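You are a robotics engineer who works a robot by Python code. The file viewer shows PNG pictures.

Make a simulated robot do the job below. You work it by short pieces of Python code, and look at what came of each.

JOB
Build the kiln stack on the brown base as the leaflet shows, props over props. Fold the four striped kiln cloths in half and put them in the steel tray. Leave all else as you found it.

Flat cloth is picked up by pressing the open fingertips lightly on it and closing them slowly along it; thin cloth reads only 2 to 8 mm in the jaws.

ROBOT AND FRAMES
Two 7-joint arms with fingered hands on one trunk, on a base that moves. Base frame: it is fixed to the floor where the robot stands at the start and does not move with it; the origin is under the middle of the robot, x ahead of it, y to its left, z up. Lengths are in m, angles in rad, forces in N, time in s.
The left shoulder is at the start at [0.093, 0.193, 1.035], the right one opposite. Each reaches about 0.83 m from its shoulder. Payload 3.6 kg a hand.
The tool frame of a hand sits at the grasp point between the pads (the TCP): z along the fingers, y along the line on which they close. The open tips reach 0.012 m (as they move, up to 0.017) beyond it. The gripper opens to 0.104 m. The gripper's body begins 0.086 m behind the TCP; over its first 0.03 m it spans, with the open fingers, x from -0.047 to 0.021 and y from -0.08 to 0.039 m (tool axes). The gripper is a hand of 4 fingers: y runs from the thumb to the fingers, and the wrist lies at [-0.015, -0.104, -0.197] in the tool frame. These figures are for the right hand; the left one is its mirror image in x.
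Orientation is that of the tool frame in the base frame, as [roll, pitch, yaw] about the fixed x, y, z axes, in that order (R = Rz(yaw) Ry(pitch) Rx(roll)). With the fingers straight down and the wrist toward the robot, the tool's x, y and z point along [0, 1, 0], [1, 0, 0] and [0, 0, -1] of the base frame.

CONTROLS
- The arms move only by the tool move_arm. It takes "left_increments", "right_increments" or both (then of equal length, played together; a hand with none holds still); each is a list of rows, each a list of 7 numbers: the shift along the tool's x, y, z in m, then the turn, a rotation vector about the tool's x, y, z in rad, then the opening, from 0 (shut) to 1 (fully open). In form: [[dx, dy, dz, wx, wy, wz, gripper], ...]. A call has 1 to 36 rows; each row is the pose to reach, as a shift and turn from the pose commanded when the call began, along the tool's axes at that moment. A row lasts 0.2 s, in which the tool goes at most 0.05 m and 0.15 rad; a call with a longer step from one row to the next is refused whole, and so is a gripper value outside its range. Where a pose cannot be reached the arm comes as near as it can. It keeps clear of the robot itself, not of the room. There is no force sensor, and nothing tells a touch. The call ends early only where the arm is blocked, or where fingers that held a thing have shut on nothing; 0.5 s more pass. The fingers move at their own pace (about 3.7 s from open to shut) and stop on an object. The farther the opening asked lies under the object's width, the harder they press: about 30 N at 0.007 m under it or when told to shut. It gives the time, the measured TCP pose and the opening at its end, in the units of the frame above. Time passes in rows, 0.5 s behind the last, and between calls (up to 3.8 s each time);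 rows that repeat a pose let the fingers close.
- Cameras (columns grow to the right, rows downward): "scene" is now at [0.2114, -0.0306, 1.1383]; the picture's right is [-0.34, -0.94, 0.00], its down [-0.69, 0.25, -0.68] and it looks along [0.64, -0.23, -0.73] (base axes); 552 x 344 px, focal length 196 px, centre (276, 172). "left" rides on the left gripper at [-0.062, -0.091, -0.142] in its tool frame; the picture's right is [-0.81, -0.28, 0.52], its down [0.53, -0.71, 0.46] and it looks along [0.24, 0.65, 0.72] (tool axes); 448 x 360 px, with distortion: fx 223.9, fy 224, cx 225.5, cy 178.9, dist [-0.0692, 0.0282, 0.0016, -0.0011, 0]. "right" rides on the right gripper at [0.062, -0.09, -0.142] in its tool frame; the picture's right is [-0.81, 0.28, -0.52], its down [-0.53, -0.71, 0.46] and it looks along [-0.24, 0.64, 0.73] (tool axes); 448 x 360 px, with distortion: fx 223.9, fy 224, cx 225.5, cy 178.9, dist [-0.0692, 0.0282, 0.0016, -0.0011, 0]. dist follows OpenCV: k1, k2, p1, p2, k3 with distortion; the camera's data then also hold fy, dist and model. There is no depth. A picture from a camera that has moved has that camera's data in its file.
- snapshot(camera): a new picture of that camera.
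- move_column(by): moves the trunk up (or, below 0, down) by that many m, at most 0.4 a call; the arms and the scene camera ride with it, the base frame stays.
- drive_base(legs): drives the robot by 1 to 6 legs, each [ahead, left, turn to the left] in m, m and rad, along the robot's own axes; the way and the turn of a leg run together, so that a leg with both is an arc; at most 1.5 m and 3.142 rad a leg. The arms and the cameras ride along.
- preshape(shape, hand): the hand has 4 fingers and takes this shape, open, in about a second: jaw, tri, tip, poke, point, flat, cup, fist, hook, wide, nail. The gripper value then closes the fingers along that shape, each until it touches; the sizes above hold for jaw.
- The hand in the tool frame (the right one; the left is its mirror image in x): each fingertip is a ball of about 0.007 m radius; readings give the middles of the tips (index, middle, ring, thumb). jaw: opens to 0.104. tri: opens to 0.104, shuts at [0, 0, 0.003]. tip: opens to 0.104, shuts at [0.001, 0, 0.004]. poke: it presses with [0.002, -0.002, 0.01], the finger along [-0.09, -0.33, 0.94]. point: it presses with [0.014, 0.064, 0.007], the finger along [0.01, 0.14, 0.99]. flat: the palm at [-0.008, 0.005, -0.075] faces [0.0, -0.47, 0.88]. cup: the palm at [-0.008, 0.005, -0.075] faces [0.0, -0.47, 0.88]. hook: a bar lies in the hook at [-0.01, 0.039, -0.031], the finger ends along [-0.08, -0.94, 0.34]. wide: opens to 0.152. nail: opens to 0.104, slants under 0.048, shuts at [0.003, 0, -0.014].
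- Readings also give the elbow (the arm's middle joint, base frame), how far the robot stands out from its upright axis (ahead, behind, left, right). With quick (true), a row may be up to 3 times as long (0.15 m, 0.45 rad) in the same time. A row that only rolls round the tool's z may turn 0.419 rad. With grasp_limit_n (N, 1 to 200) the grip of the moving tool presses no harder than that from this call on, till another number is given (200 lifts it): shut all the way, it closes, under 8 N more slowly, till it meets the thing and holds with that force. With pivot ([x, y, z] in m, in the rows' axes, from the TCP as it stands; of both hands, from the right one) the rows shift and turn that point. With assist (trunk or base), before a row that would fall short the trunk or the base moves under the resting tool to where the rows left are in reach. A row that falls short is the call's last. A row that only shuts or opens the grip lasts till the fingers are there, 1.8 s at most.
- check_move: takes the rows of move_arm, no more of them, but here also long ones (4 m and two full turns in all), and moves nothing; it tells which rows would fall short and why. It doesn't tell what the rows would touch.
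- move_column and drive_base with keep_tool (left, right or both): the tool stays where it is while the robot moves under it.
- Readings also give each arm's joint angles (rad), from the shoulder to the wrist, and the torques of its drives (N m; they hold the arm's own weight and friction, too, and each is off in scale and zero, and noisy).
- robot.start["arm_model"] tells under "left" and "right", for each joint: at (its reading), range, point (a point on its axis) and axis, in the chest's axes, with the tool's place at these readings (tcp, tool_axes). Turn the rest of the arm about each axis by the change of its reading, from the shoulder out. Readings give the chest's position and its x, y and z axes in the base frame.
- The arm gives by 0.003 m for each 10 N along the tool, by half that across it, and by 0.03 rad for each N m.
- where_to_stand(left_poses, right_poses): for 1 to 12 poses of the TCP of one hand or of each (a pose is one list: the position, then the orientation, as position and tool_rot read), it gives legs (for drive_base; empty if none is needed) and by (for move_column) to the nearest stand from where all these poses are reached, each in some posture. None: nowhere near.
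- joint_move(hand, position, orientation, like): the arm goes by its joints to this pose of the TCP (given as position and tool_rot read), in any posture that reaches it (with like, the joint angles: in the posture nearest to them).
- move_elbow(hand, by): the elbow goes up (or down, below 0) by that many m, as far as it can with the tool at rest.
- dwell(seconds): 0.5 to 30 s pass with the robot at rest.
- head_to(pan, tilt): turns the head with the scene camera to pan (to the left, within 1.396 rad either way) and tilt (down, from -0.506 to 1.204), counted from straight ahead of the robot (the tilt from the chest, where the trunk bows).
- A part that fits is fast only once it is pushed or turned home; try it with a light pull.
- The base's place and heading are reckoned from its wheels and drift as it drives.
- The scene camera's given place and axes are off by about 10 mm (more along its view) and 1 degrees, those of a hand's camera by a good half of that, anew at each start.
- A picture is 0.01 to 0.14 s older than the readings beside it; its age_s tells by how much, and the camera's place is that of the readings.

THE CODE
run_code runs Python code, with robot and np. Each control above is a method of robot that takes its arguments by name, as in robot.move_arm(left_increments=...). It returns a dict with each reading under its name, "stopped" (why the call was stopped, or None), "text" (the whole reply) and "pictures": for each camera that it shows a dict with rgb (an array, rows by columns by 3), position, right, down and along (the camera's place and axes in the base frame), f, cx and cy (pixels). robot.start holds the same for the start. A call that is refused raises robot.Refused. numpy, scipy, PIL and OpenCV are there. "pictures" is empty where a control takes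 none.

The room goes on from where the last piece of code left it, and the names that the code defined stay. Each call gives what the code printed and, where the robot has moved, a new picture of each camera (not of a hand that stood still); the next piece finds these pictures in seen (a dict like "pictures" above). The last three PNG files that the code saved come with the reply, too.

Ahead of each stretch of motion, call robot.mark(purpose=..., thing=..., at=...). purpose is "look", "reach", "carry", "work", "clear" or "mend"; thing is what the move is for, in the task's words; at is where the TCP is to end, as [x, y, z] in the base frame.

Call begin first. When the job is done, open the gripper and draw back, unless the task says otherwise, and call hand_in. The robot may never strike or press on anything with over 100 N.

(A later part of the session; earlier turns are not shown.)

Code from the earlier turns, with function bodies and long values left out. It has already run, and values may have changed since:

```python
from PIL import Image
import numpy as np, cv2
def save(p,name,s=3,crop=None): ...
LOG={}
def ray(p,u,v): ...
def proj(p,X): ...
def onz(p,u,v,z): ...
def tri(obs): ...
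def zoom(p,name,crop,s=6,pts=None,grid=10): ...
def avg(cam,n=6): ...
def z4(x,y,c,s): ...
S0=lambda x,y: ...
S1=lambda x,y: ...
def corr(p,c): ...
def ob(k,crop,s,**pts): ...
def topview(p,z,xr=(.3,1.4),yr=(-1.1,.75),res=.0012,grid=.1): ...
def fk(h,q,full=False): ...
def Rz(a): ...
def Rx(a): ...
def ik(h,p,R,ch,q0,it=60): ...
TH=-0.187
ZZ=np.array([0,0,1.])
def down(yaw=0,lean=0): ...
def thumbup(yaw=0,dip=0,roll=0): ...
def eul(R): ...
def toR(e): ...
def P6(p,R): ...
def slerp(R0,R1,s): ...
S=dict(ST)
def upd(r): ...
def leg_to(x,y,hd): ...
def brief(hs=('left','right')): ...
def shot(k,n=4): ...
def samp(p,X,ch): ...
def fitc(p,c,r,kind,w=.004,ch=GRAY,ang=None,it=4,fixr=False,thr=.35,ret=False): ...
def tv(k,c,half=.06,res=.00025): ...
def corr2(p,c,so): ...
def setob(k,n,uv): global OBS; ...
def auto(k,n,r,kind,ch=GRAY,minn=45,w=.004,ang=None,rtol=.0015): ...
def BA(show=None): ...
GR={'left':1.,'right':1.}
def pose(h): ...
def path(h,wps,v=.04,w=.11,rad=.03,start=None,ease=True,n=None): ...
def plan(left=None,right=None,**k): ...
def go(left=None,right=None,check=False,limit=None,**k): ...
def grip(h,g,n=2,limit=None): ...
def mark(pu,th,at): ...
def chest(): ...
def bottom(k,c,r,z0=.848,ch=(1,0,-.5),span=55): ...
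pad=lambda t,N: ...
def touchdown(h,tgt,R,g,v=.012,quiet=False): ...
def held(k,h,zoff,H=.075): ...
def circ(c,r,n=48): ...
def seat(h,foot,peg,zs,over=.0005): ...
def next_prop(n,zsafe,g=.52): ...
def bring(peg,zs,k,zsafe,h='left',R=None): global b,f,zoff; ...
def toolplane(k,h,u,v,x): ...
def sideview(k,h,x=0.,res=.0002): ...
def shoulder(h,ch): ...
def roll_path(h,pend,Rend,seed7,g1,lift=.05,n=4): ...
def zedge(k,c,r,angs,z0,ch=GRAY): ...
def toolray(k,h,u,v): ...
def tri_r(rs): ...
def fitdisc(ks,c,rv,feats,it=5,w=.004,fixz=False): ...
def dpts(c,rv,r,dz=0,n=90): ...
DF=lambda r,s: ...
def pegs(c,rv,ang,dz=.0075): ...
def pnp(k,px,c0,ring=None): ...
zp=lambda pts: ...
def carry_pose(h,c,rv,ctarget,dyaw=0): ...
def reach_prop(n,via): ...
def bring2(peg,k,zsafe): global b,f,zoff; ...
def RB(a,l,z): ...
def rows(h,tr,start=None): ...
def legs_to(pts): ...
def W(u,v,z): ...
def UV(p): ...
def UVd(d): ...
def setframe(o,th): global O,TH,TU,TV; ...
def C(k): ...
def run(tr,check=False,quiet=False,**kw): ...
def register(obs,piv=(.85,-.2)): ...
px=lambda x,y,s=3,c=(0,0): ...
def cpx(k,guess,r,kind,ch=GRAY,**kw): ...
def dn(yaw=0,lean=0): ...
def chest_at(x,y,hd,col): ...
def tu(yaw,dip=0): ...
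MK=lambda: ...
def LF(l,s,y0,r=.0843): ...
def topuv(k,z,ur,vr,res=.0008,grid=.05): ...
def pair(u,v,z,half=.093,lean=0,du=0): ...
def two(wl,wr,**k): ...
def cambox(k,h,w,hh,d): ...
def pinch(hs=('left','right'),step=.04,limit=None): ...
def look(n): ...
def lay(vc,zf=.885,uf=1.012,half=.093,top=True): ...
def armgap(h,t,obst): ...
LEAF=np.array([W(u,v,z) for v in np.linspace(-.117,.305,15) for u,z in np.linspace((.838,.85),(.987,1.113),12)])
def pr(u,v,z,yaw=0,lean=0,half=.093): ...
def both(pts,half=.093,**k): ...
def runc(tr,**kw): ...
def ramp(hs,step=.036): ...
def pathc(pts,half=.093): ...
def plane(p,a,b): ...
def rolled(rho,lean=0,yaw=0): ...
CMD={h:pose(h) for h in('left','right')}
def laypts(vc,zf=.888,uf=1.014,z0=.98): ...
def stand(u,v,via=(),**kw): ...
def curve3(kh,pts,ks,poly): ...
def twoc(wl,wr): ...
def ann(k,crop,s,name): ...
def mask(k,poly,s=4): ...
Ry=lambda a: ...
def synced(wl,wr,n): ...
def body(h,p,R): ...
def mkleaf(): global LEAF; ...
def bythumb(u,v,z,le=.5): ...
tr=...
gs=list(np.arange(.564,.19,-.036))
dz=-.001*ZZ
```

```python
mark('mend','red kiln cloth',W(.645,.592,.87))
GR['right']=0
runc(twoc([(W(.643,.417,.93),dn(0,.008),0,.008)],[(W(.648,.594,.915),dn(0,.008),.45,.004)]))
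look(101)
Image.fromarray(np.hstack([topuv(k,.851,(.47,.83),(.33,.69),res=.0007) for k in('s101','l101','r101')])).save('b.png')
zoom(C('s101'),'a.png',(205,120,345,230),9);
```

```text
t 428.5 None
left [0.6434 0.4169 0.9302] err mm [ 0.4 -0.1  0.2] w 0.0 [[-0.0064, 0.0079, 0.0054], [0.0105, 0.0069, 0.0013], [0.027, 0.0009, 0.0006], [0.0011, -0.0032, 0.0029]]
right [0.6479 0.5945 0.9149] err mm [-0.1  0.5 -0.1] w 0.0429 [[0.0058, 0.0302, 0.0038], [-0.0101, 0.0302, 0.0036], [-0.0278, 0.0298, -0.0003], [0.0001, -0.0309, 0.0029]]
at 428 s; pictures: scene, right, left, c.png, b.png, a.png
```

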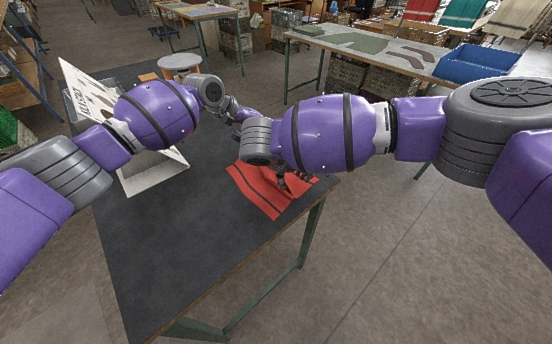

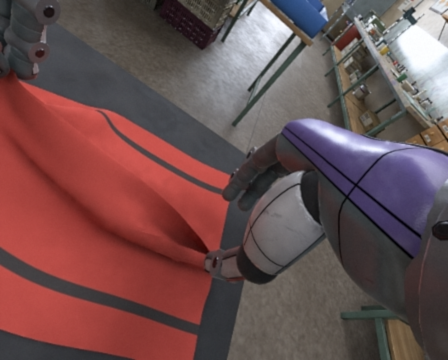

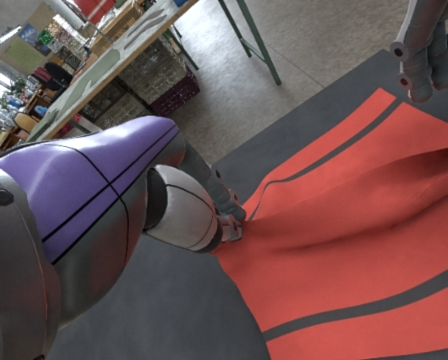

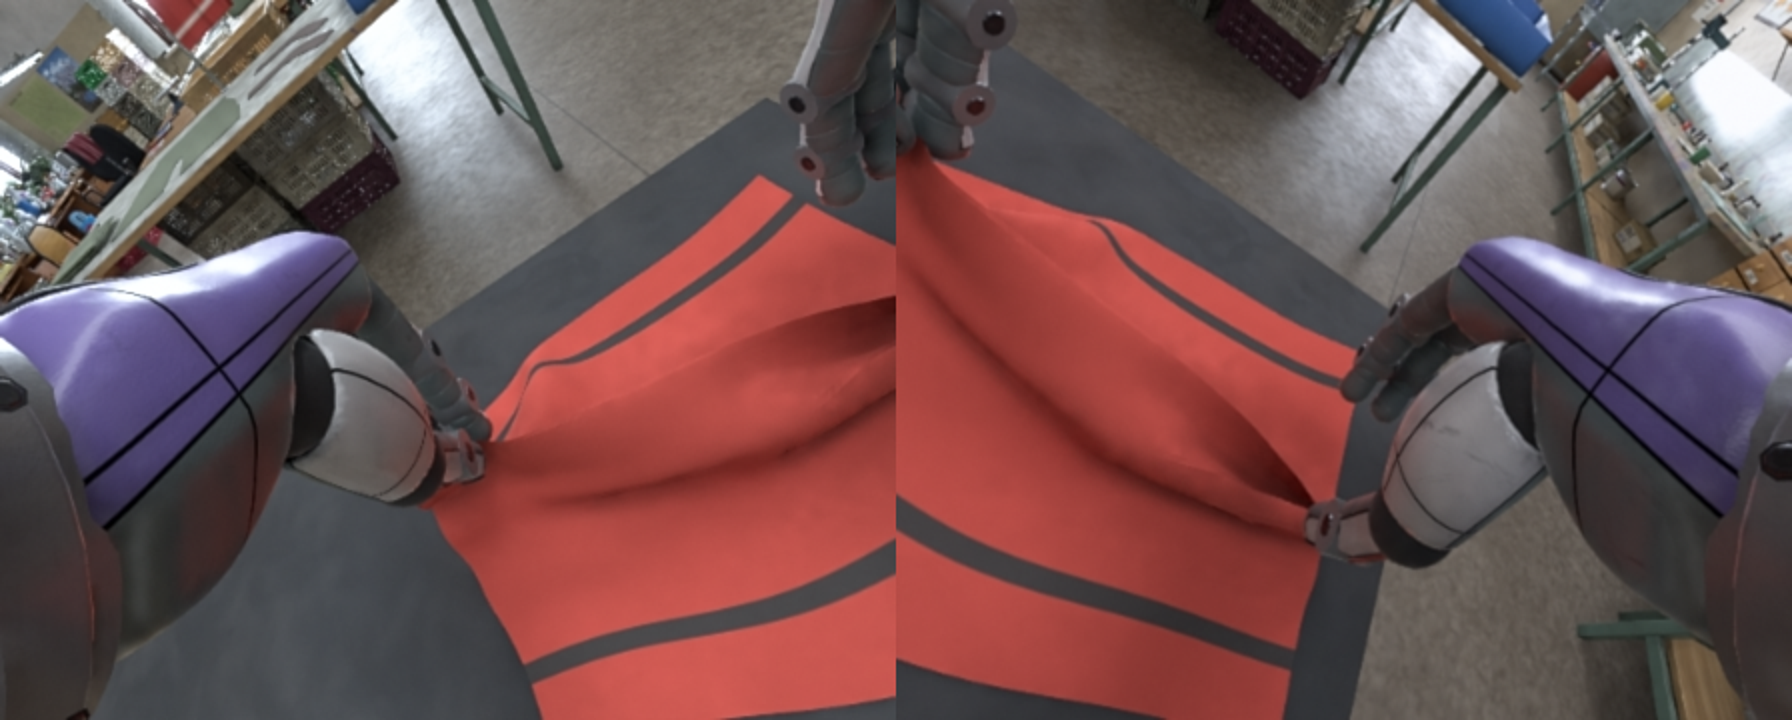

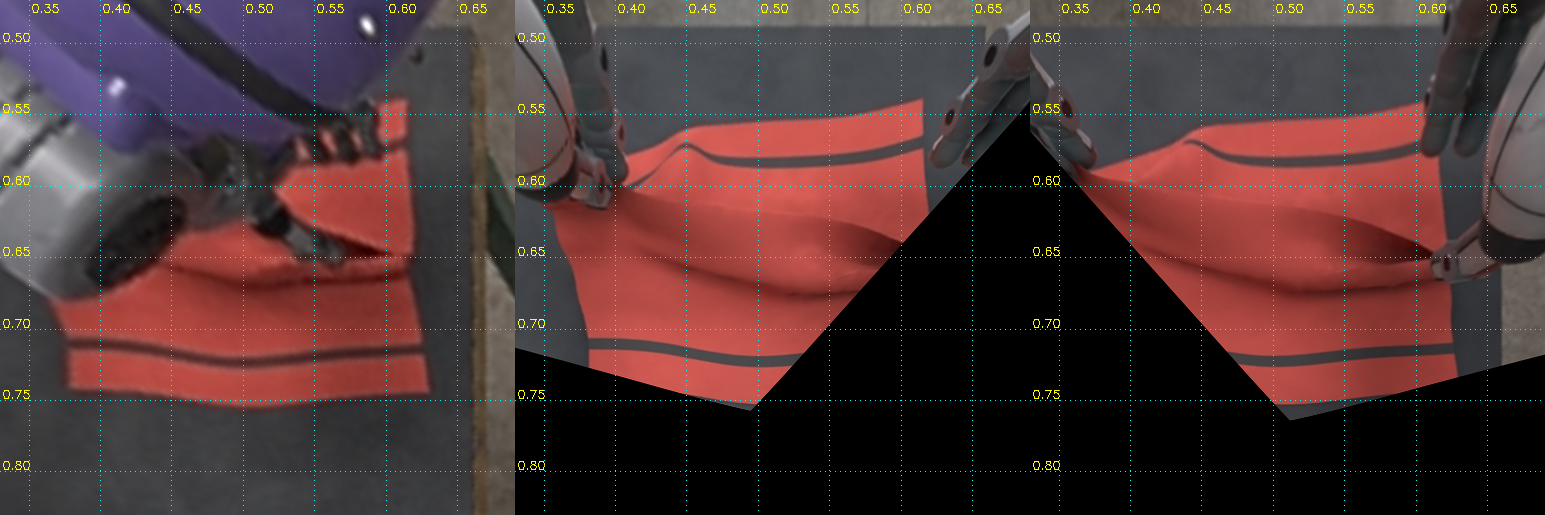

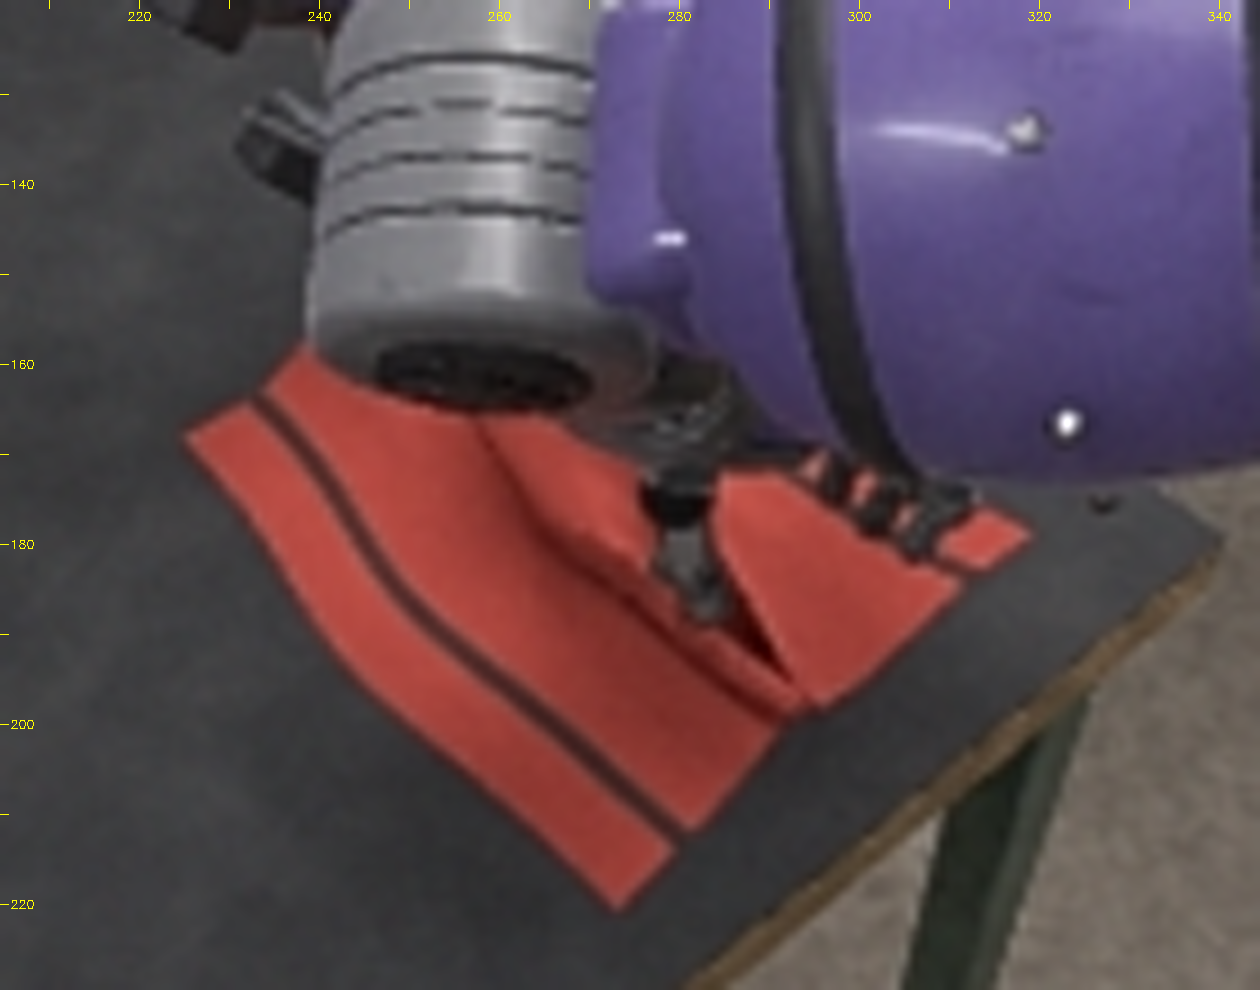

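```python
pt=W(.6425,.581,.8645)
runc({'right':path('right',[(W(.6435,.583,.895),dn(-.03,.008),.34,.012),(pt,dn(-.03,.008),.34,.008)],start=CMD['right'])})
look(102)
Image.fromarray(np.hstack([topuv(k,.862,(.55,.75),(.45,.67),res=.0004) for k in('s102','l102','r102')])).save('b.png')
zoom(C('r102'),'a.png',(130,150,290,290),7);
```

```text
t 430.5 None
right [0.6431 0.5812 0.8641] err mm [ 0.6  0.2 -0.4] w 0.0344 [[0.0061, 0.025, 0.0043], [-0.0118, 0.0244, 0.0044], [-0.028, 0.0247, 0.0001], [-0.0001, -0.0259, 0.0037]]
at 431 s; pictures: scene, right, c.png, b.png, a.png
```

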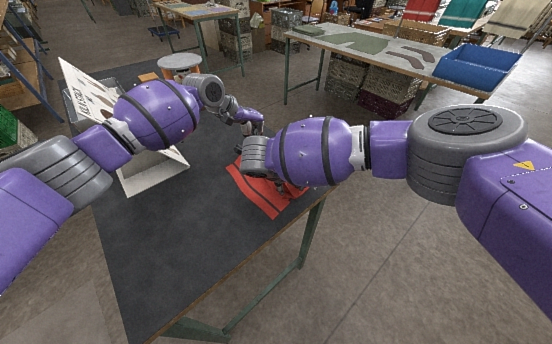

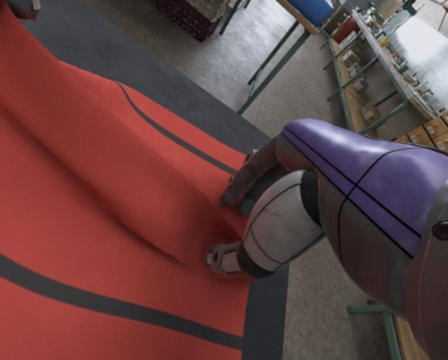

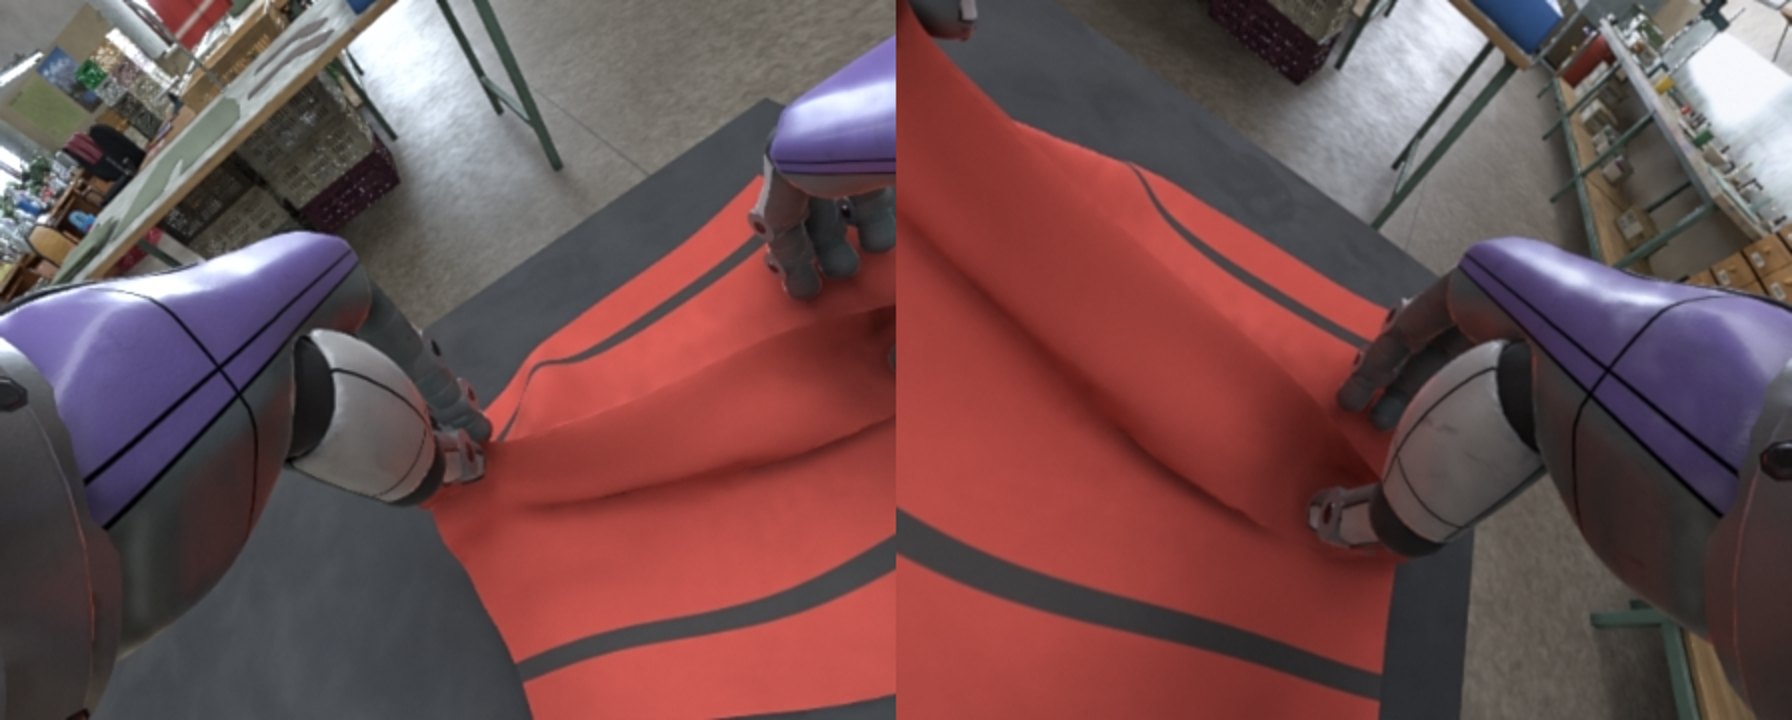

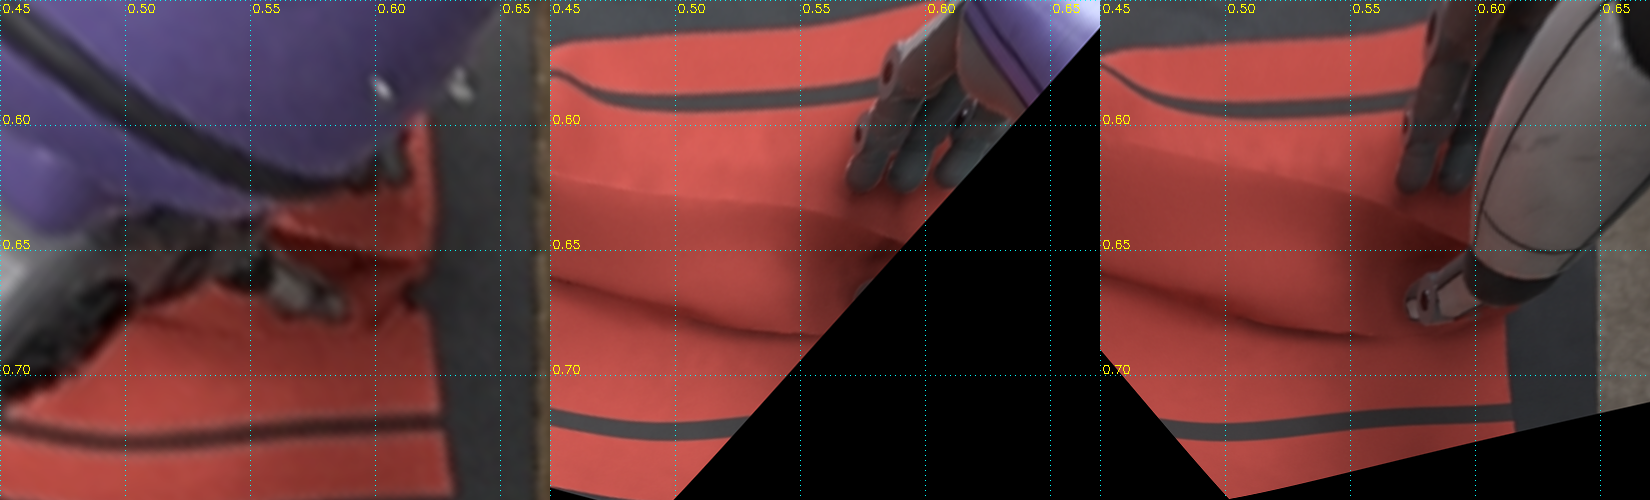

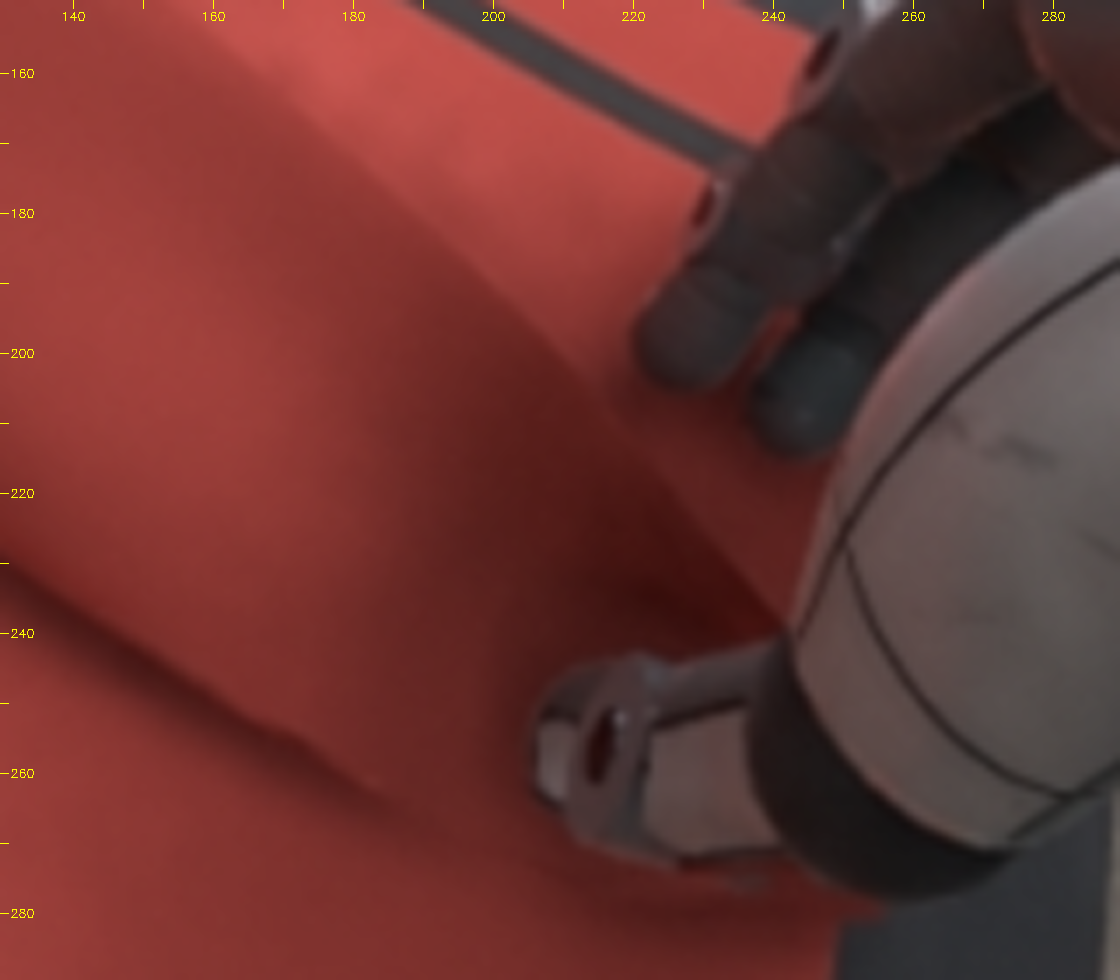

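```python
import inspect
brief()
```

```text
t 430.5 stopped None base [1.1786, 0.7446, -2.563] chest [1.1473, 0.7242, 1.2348]
left UV [0.6434 0.4169 0.9301] rot [3.135, 0.003, -1.756] w 0.0 q [1.534, 0.531, -1.098, 1.145, 1.318, -1.0, -0.295] elbow [1.02 0.5  1.12]
right UV [0.6431 0.5812 0.8641] rot [3.135, 0.0, -1.789] w 0.0344 q [1.812, 0.054, -1.923, 1.365, 0.955, -1.583, 2.25] elbow [0.63 0.84 1.17]
at 431 s; pictures: none, as the robot has not moved
```

```python
mark('reach','red kiln cloth',CMD['right'][0])
ramp(['right'])
look(103)
```

```text
t 432.8 None
right [0.643  0.5809 0.8644] err mm [ 0.5 -0.1 -0.1] w 0.0081 [[0.002, 0.0107, 0.0031], [-0.0102, 0.0118, 0.0028], [-0.0284, 0.0072, 0.0014], [-0.0019, -0.0018, -0.0007]]
at 433 s; pictures: scene, right, c.png
```

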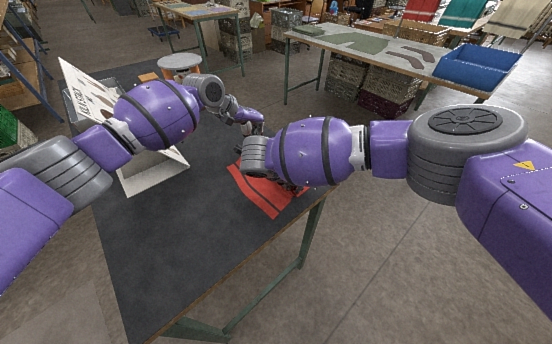

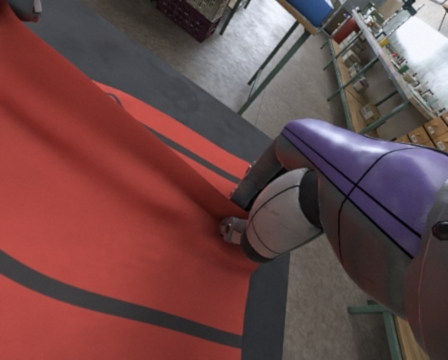

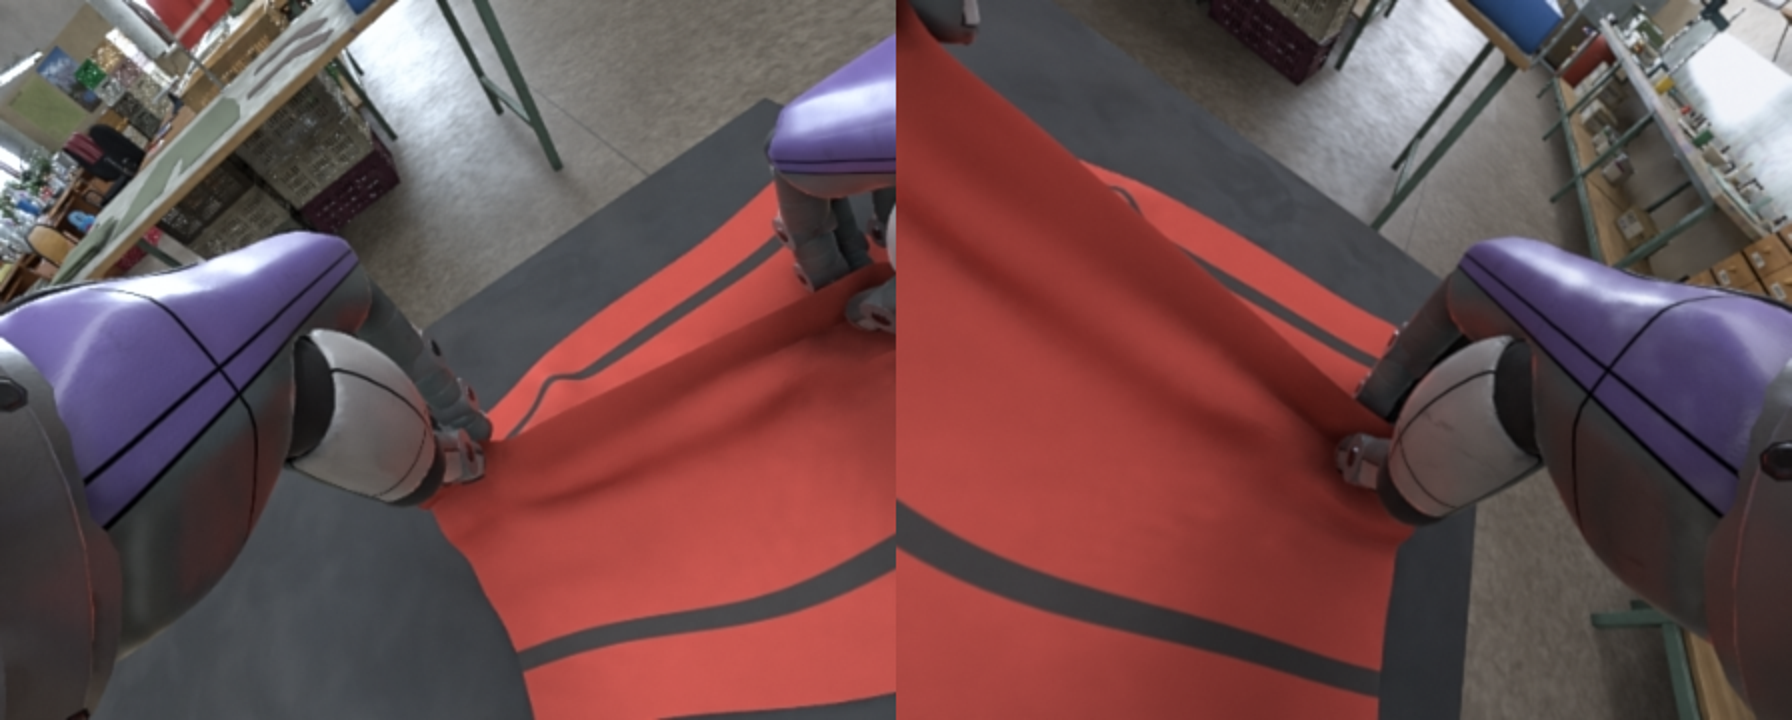

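```python
R=dn(0,.008)
wl=[(W(.643,.418,.935),R),(W(.643,.418,.96),R),(W(.643,.418,.99),R)]
wr=[(W(.643,.589,.905),dn(-.015,.008)),(W(.643,.592,.955),R),(W(.643,.592,.99),R)]
tr=synced(wl,wr,10)
for a,b in zip(tr['left'],tr['right']): print(round(np.linalg.norm(a[0]-b[0]),4),end=' ')
print()
if run(tr,check=True):
    mark('carry','red kiln cloth',wr[-1][0])
    runc(tr);look(104)
```

```text
0.1758 0.1748 0.1739 0.1736 0.1734 0.174 0.174 0.174 0.174 0.174 
every row is in reach
t 435.3 None
left [0.6428 0.4185 0.9903] err mm [-0.2  0.5  0.3] w 0.0 [[-0.0064, 0.0079, 0.0054], [0.0105, 0.0069, 0.0013], [0.027, 0.0009, 0.0006], [0.0011, -0.0032, 0.0029]]
right [0.6432 0.5925 0.9903] err mm [0.2 0.5 0.3] w 0.0059 [[0.0066, 0.0105, 0.0042], [-0.0097, 0.0123, 0.0043], [-0.0281, 0.005, 0.0013], [0.0023, -0.0028, 0.0004]]
at 436 s; pictures: scene, right, left, c.png
```

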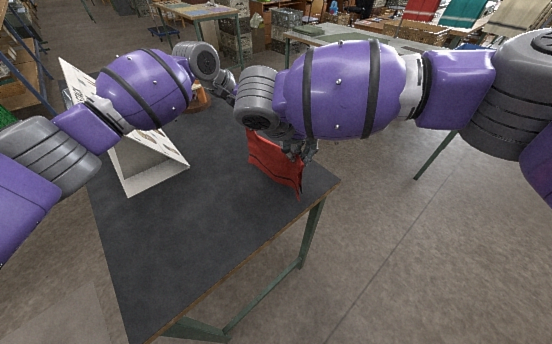

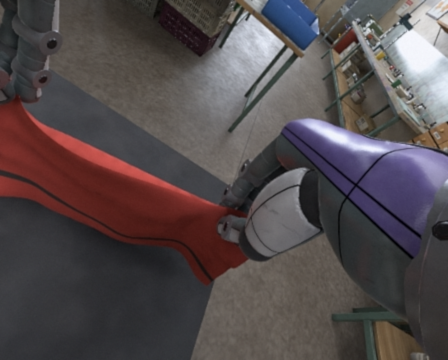

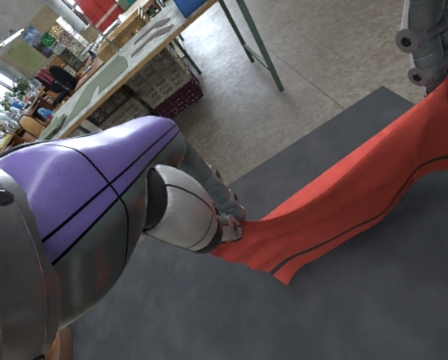

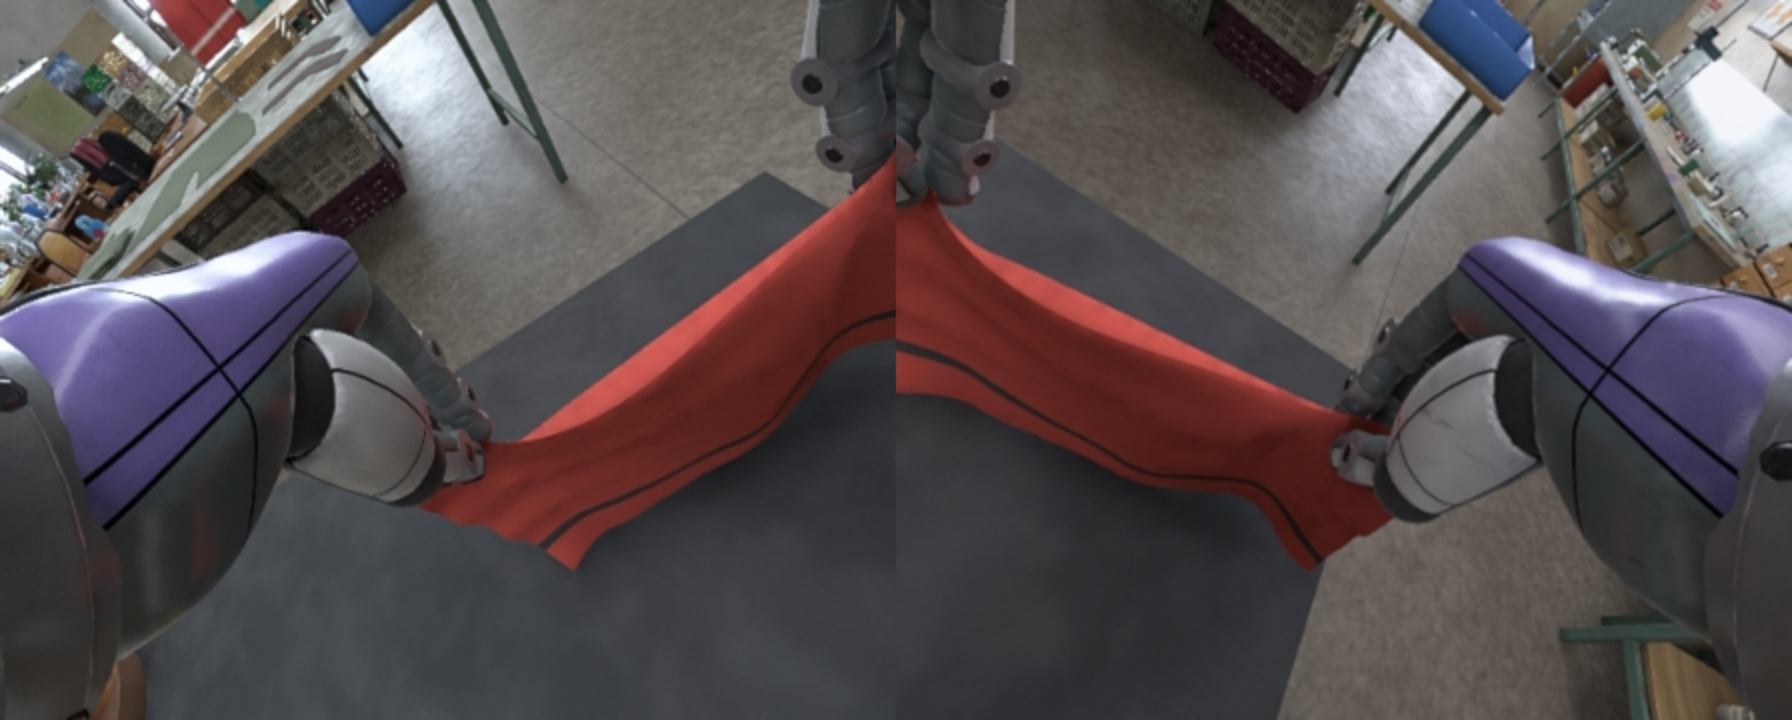

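```python
def crop(k,x0,y0,x1,y1,s): 
    return Image.fromarray(LOG[k]['rgb'][y0:y1,x0:x1]).resize(((x1-x0)*s,(y1-y0)*s),Image.BICUBIC)
crop('r104',0,40,110,200,6).save('a.png')
crop('l104',190,180,330,300,7).save('b.png')
crop('s104',225,105,335,215,8).save('c.png')
```

```text
at 436 s; pictures: a.png, b.png, c.png
```

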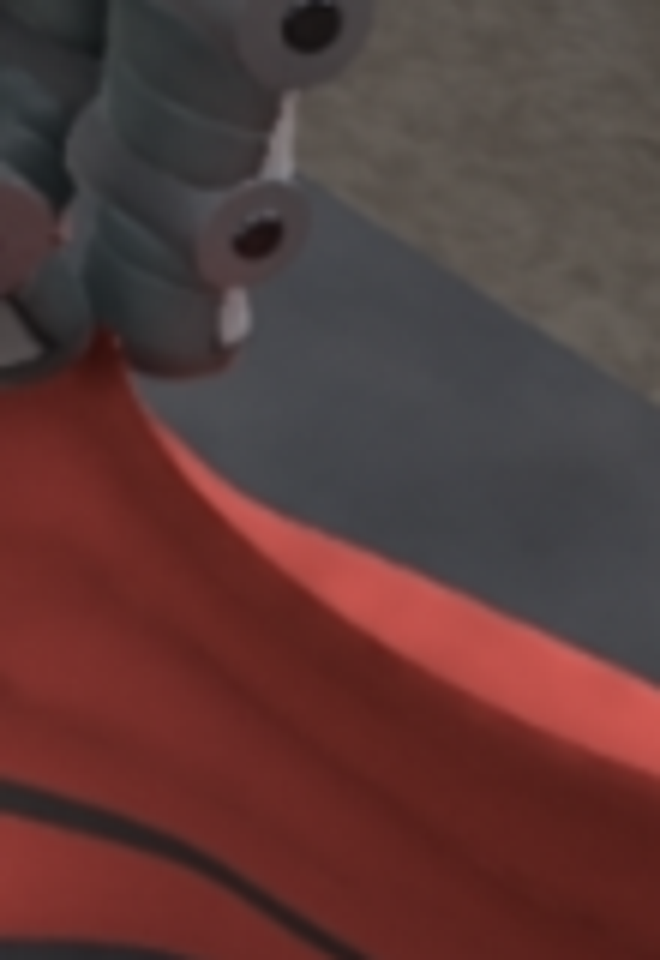

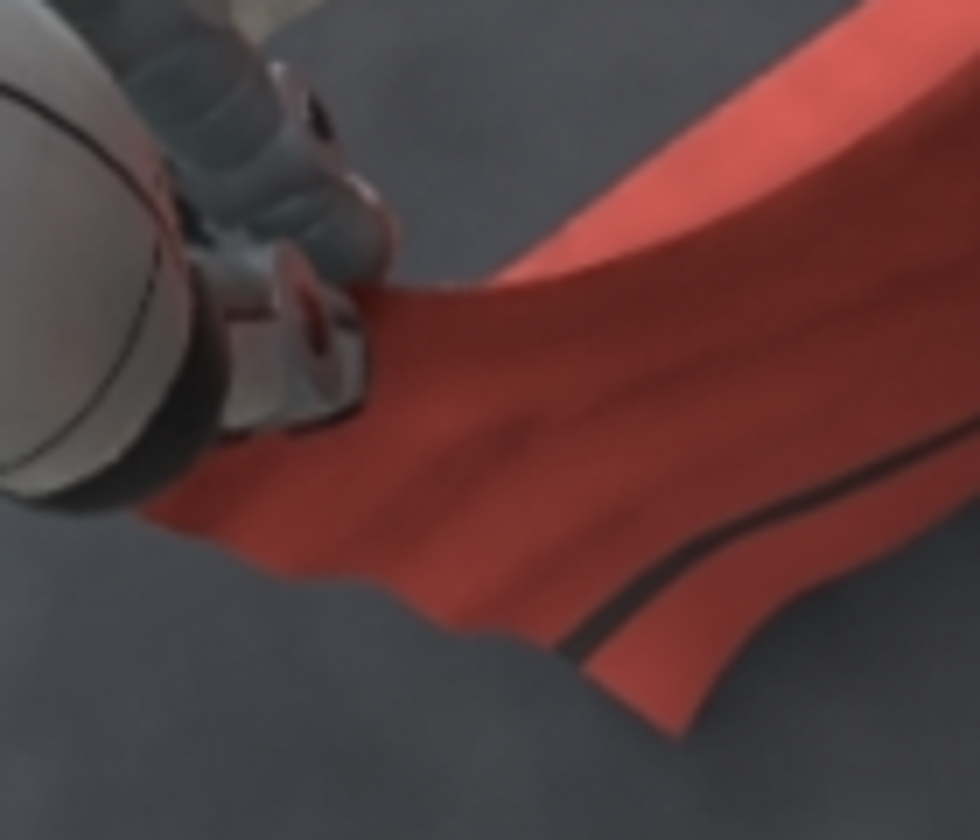

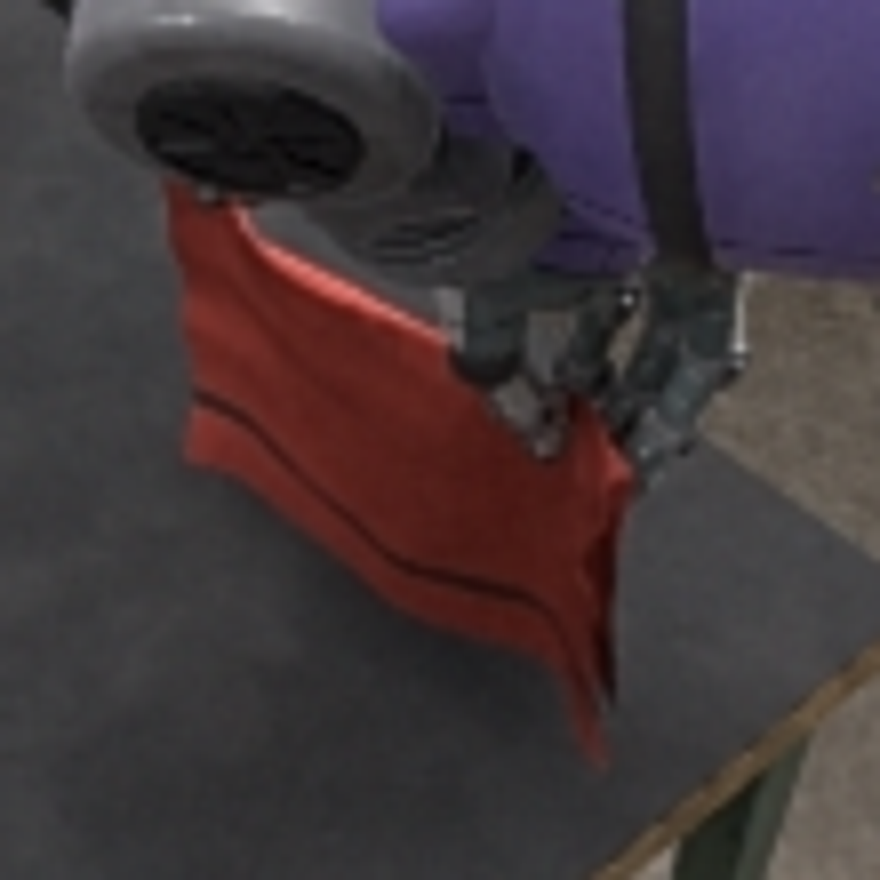

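```python
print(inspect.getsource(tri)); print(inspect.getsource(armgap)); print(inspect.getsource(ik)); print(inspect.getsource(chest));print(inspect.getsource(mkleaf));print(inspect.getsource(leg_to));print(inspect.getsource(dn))
print(tri([('s104',225+603/8-.5,105+768/8-.5),('r104',(1315-896)/2,571/2)]))
print(tri([('s104',225+185/8-.5,105+460/8-.5),('l104',190+680/7-.5,180+740/7-.5)]))
print(S['text'])
```

```text
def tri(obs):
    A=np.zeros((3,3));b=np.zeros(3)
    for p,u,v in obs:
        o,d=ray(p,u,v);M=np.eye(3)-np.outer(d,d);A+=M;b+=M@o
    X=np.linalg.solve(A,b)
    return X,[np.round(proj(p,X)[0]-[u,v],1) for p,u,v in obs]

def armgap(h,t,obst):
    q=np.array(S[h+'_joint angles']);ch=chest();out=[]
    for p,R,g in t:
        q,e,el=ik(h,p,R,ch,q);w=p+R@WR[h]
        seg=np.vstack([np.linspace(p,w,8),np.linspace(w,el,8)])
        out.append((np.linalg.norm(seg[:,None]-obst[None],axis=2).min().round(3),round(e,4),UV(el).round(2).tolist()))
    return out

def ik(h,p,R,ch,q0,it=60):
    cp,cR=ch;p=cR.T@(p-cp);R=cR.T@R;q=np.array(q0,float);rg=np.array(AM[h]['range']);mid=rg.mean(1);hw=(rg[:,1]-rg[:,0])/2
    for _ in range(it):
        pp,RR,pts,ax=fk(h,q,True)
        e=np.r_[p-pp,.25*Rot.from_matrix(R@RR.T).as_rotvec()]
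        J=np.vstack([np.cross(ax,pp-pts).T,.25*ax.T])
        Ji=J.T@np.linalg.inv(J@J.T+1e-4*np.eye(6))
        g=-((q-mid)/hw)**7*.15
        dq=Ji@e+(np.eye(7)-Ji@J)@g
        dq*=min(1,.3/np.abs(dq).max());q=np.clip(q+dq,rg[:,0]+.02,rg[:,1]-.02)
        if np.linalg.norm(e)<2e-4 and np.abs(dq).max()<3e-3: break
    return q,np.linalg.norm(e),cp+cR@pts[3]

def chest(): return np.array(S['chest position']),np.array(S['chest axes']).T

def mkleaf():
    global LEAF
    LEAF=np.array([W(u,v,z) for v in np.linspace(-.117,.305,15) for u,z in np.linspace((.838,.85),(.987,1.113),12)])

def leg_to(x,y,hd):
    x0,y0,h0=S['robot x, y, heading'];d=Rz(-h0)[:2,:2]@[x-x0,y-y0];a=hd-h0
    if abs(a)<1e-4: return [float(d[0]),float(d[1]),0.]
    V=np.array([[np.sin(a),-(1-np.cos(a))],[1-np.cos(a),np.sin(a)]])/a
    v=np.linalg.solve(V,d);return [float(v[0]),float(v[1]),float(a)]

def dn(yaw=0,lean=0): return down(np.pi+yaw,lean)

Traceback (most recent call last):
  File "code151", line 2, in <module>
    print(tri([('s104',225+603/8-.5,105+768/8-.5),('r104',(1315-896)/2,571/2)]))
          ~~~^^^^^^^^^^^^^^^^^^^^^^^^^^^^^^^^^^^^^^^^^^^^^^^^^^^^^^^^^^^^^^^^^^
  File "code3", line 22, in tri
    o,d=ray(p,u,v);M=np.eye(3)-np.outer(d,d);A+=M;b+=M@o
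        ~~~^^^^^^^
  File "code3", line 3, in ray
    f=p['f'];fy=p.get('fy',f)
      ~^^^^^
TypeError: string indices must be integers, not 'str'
at 436 s; pictures: none, as the robot has not moved
```

```python
X,e=tri([(C('s104'),225+603/8-.5,105+768/8-.5),(C('r104'),(1315-896)/2,571/2)]);print(UV(X),e)
X,e=tri([(C('s104'),225+185/8-.5,105+460/8-.5),(C('l104'),190+680/7-.5,180+740/7-.5)]);print(UV(X),e)
# far right corner on the plane v=const
o,d=ray(C('s104'),225+612/8-.5,105+705/8-.5)
for t in np.arange(.45,.7,.02): print(UV(o+d*t).round(3))
print(S['text'] if 'text' in S else S.keys())
```

```text
[0.6584 0.643  0.8783] [array([ 0.2, -0.1]), array([-0.4,  0.5])]
[0.6679 0.4062 0.853 ] [array([ 0.2, -0.1]), array([0. , 0.7])]
[0.69  0.666 0.966]
[0.681 0.658 0.95 ]
[0.671 0.651 0.934]
[0.662 0.644 0.918]
[0.652 0.637 0.902]
[0.642 0.63  0.886]
[0.633 0.623 0.87 ]
[0.623 0.616 0.854]
[0.614 0.608 0.838]
[0.604 0.601 0.822]
[0.595 0.594 0.806]
[0.585 0.587 0.79 ]
[0.575 0.58  0.774]
time_s: 435.3
left_position: [0.7031, 0.2882, 0.9903]
left_tool_rot: [3.135, 0.003, -1.756]
left_width: 0.0
left_shape: jaw
left_fingertips: [[-0.0064, 0.0079, 0.0054], [0.0105, 0.0069, 0.0013], [0.027, 0.0009, 0.0006], [0.0011, -0.0032, 0.0029]]
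left_joint angles: [1.618, 0.55, -1.072, 1.204, 1.33, -1.11, -0.236]
left_joint torques: [15.86, 2.92, 4.44, 2.11, 0.32, 0.55, 0.13]
left_elbow: [1.089, 0.288, 1.147]
right_position: [0.7364, 0.459, 0.9903]
right_tool_rot: [3.136, 0.0, -1.759]
right_width: 0.0059
right_shape: jaw
right_fingertips: [[0.0066, 0.0105, 0.0042], [-0.0097, 0.0123, 0.0043], [-0.0281, 0.005, 0.0013], [0.0023, -0.0028, 0.0004]]
right_joint angles: [2.025, 0.161, -1.777, 1.59, 1.101, -1.758, 2.185]
right_joint torques: [15.34, 1.13, 5.61, -0.71, -0.47, -0.43, -0.03]
right_elbow: [0.753, 0.724, 1.242]
left joints allow a turn about the tool's z of: [0.698, -0.873]
right joints allow a turn about the tool's z of: [1.571, -3.665]
trunk travel left (down, up): [-0.456, 0.08]
robot x, y, heading: [1.1786, 0.7446, -2.563]
stands out: [0.7, 0.26, 0.41, 0.28]
chest position: [1.1475, 0.7244, 1.2355]
chest axes: [[-0.7756, -0.5034, -0.3808], [0.5444, -0.8388, 0.0], [-0.3194, -0.2073, 0.9247]]
head pan, tilt: [0.098, 0.85]
at 436 s; pictures: none, as the robot has not moved
```

```python
x,y,h=S['robot x, y, heading'];b=UV([x,y,0]);hd=(h-TH)%(2*np.pi)-np.pi;print(b,hd)
ah=np.array([-np.cos(hd),-np.sin(hd)]);lf=np.array([np.sin(hd),-np.cos(hd)])
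c=b[:2]+.46*ah-.06*lf;print(c)
HALF=.087
print([UV(x[0]).round(3) for x in pr(.643,.505,.99,0,.008,HALF)])
tr=pathc([(.645,.52,1.03,.08,.02,0,.014),(c[0],c[1],1.055,hd,.05,0,.018)],half=HALF)
print(len(tr['left']),[round(np.linalg.norm(a[0]-b_[0]),4) for a,b_ in zip(tr['left'],tr['right'])])
print(run(tr,check=True))
print(armgap('left',tr['left'],LEAF));print(armgap('right',tr['right'],LEAF))
```

```text
[1.0234 0.9566 0.    ] 0.7688968334720596
[0.6511 0.6798]
[array([0.643, 0.418, 0.99 ]), array([0.643, 0.592, 0.99 ])]
16 [np.float64(0.1736), np.float64(0.1725), np.float64(0.1716), np.float64(0.1686), np.float64(0.1636), np.float64(0.1592), np.float64(0.1584), np.float64(0.1582), np.float64(0.1588), np.float64(0.16), np.float64(0.162), np.float64(0.1646), np.float64(0.1679), np.float64(0.1713), np.float64(0.1731), np.float64(0.174)]
every row is in reach
True
[(np.float64(0.173), np.float64(0.0), [1.02, 0.49, 1.15]), (np.float64(0.174), np.float64(0.0002), [1.03, 0.49, 1.15]), (np.float64(0.175), np.float64(0.0), [1.03, 0.49, 1.16]), (np.float64(0.177), np.float64(0.0), [1.04, 0.48, 1.16]), (np.float64(0.181), np.float64(0.0), [1.05, 0.48, 1.16]), (np.float64(0.185), np.float64(0.0), [1.05, 0.48, 1.16]), (np.float64(0.188), np.float64(0.0), [1.06, 0.48, 1.16]), (np.float64(0.191), np.float64(0.0), [1.06, 0.48, 1.16]), (np.float64(0.194), np.float64(0.0), [1.06, 0.48, 1.16]), (np.float64(0.193), np.float64(0.0), [1.06, 0.48, 1.16]), (np.float64(0.194), np.float64(0.0), [1.05, 0.48, 1.17]), (np.float64(0.198), np.float64(0.0), [1.05, 0.48, 1.19]), (np.float64(0.207), np.float64(0.0), [1.04, 0.48, 1.22]), (np.float64(0.218), np.float64(0.0), [1.03, 0.48, 1.24]), (np.float64(0.23), np.float64(0.0), [1.02, 0.48, 1.26]), (np.float64(0.236), np.float64(0.0), [1.01, 0.49, 1.26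])]
[(np.float64(0.375), np.float64(0.0), [0.61, 0.85, 1.26]), (np.float64(0.38), np.float64(0.0001), [0.61, 0.86, 1.27]), (np.float64(0.387), np.float64(0.0002), [0.61, 0.86, 1.28]), (np.float64(0.394), np.float64(0.0002), [0.61, 0.87, 1.29]), (np.float64(0.403), np.float64(0.0), [0.6, 0.88, 1.29]), (np.float64(0.415), np.float64(0.0), [0.59, 0.89, 1.3]), (np.float64(0.429), np.float64(0.0), [0.58, 0.91, 1.31]), (np.float64(0.443), np.float64(0.0), [0.57, 0.93, 1.31]), (np.float64(0.457), np.float64(0.0), [0.56, 0.95, 1.3]), (np.float64(0.471), np.float64(0.0), [0.56, 0.97, 1.3]), (np.float64(0.485), np.float64(0.0), [0.55, 1.0, 1.29]), (np.float64(0.499), np.float64(0.0), [0.54, 1.02, 1.28]), (np.float64(0.513), np.float64(0.0), [0.54, 1.05, 1.27]), (np.float64(0.527), np.float64(0.0), [0.54, 1.07, 1.26]), (np.float64(0.536), np.float64(0.0), [0.54, 1.09, 1.26]), (np.float64(0.54), np.float64(0.0), [0.54, 1.09, 1.26])]
at 436 s; pictures: scene
```

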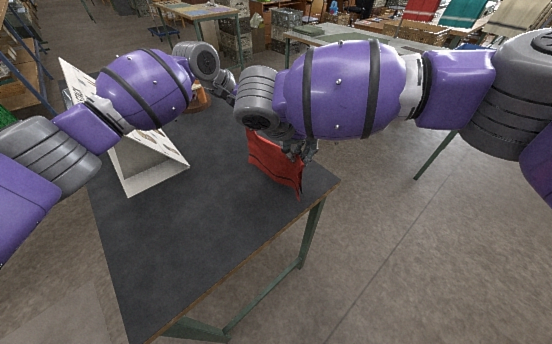

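```python
def pair(pts,n,half=None,g=0):
    """pts: rows (u,v,z,yaw,lean) incl. start; constant spacing, smooth"""
    half=half or HALF;P=np.array(pts,float)
    d=np.r_[0,np.cumsum(np.maximum(np.linalg.norm(np.diff(P[:,:3],axis=0),axis=1),.2*np.abs(np.diff(P[:,3:],axis=0)).max(1)))];d/=d[-1]
    at=lambda s:np.array([np.interp(s,d,P[:,i]) for i in range(5)])
    out={'left':[],'right':[]};sm=.18
    for j in range(1,n+1):
        t=j/n*(1+sm);x=np.mean([at(t-o) for o in np.linspace(0,sm,9)],0)
        (a,R),(b,_)=pr(*x,half);out['left'].append((a,R,g));out['right'].append((b,R,g))
    return out
tr=pair([(.643,.505,.99,0,.008),(.645,.52,1.03,.08,.02),(c[0],c[1],1.055,hd,.05)],18)
if run(tr,check=True):
    mark('carry','red kiln cloth',W(1.0,-.343,.9))
    runc(tr);look(105)
```

```text
every row is in reach
t 440.4 None
left [0.7117 0.617  1.0552] err mm [ 0.1 -0.3  0.2] w 0.0 [[-0.0065, 0.0072, 0.0054], [0.0106, 0.0079, 0.0032], [0.027, 0.0011, 0.0001], [0.0005, -0.0002, 0.0021]]
right [0.5906 0.7424 1.0552] err mm [-0.   0.1  0.2] w 0.0059 [[0.007, 0.0102, 0.0046], [-0.0097, 0.0123, 0.0043], [-0.0281, 0.005, 0.0013], [0.0023, -0.0028, 0.0004]]
at 441 s; pictures: scene, right, left, c.png
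```

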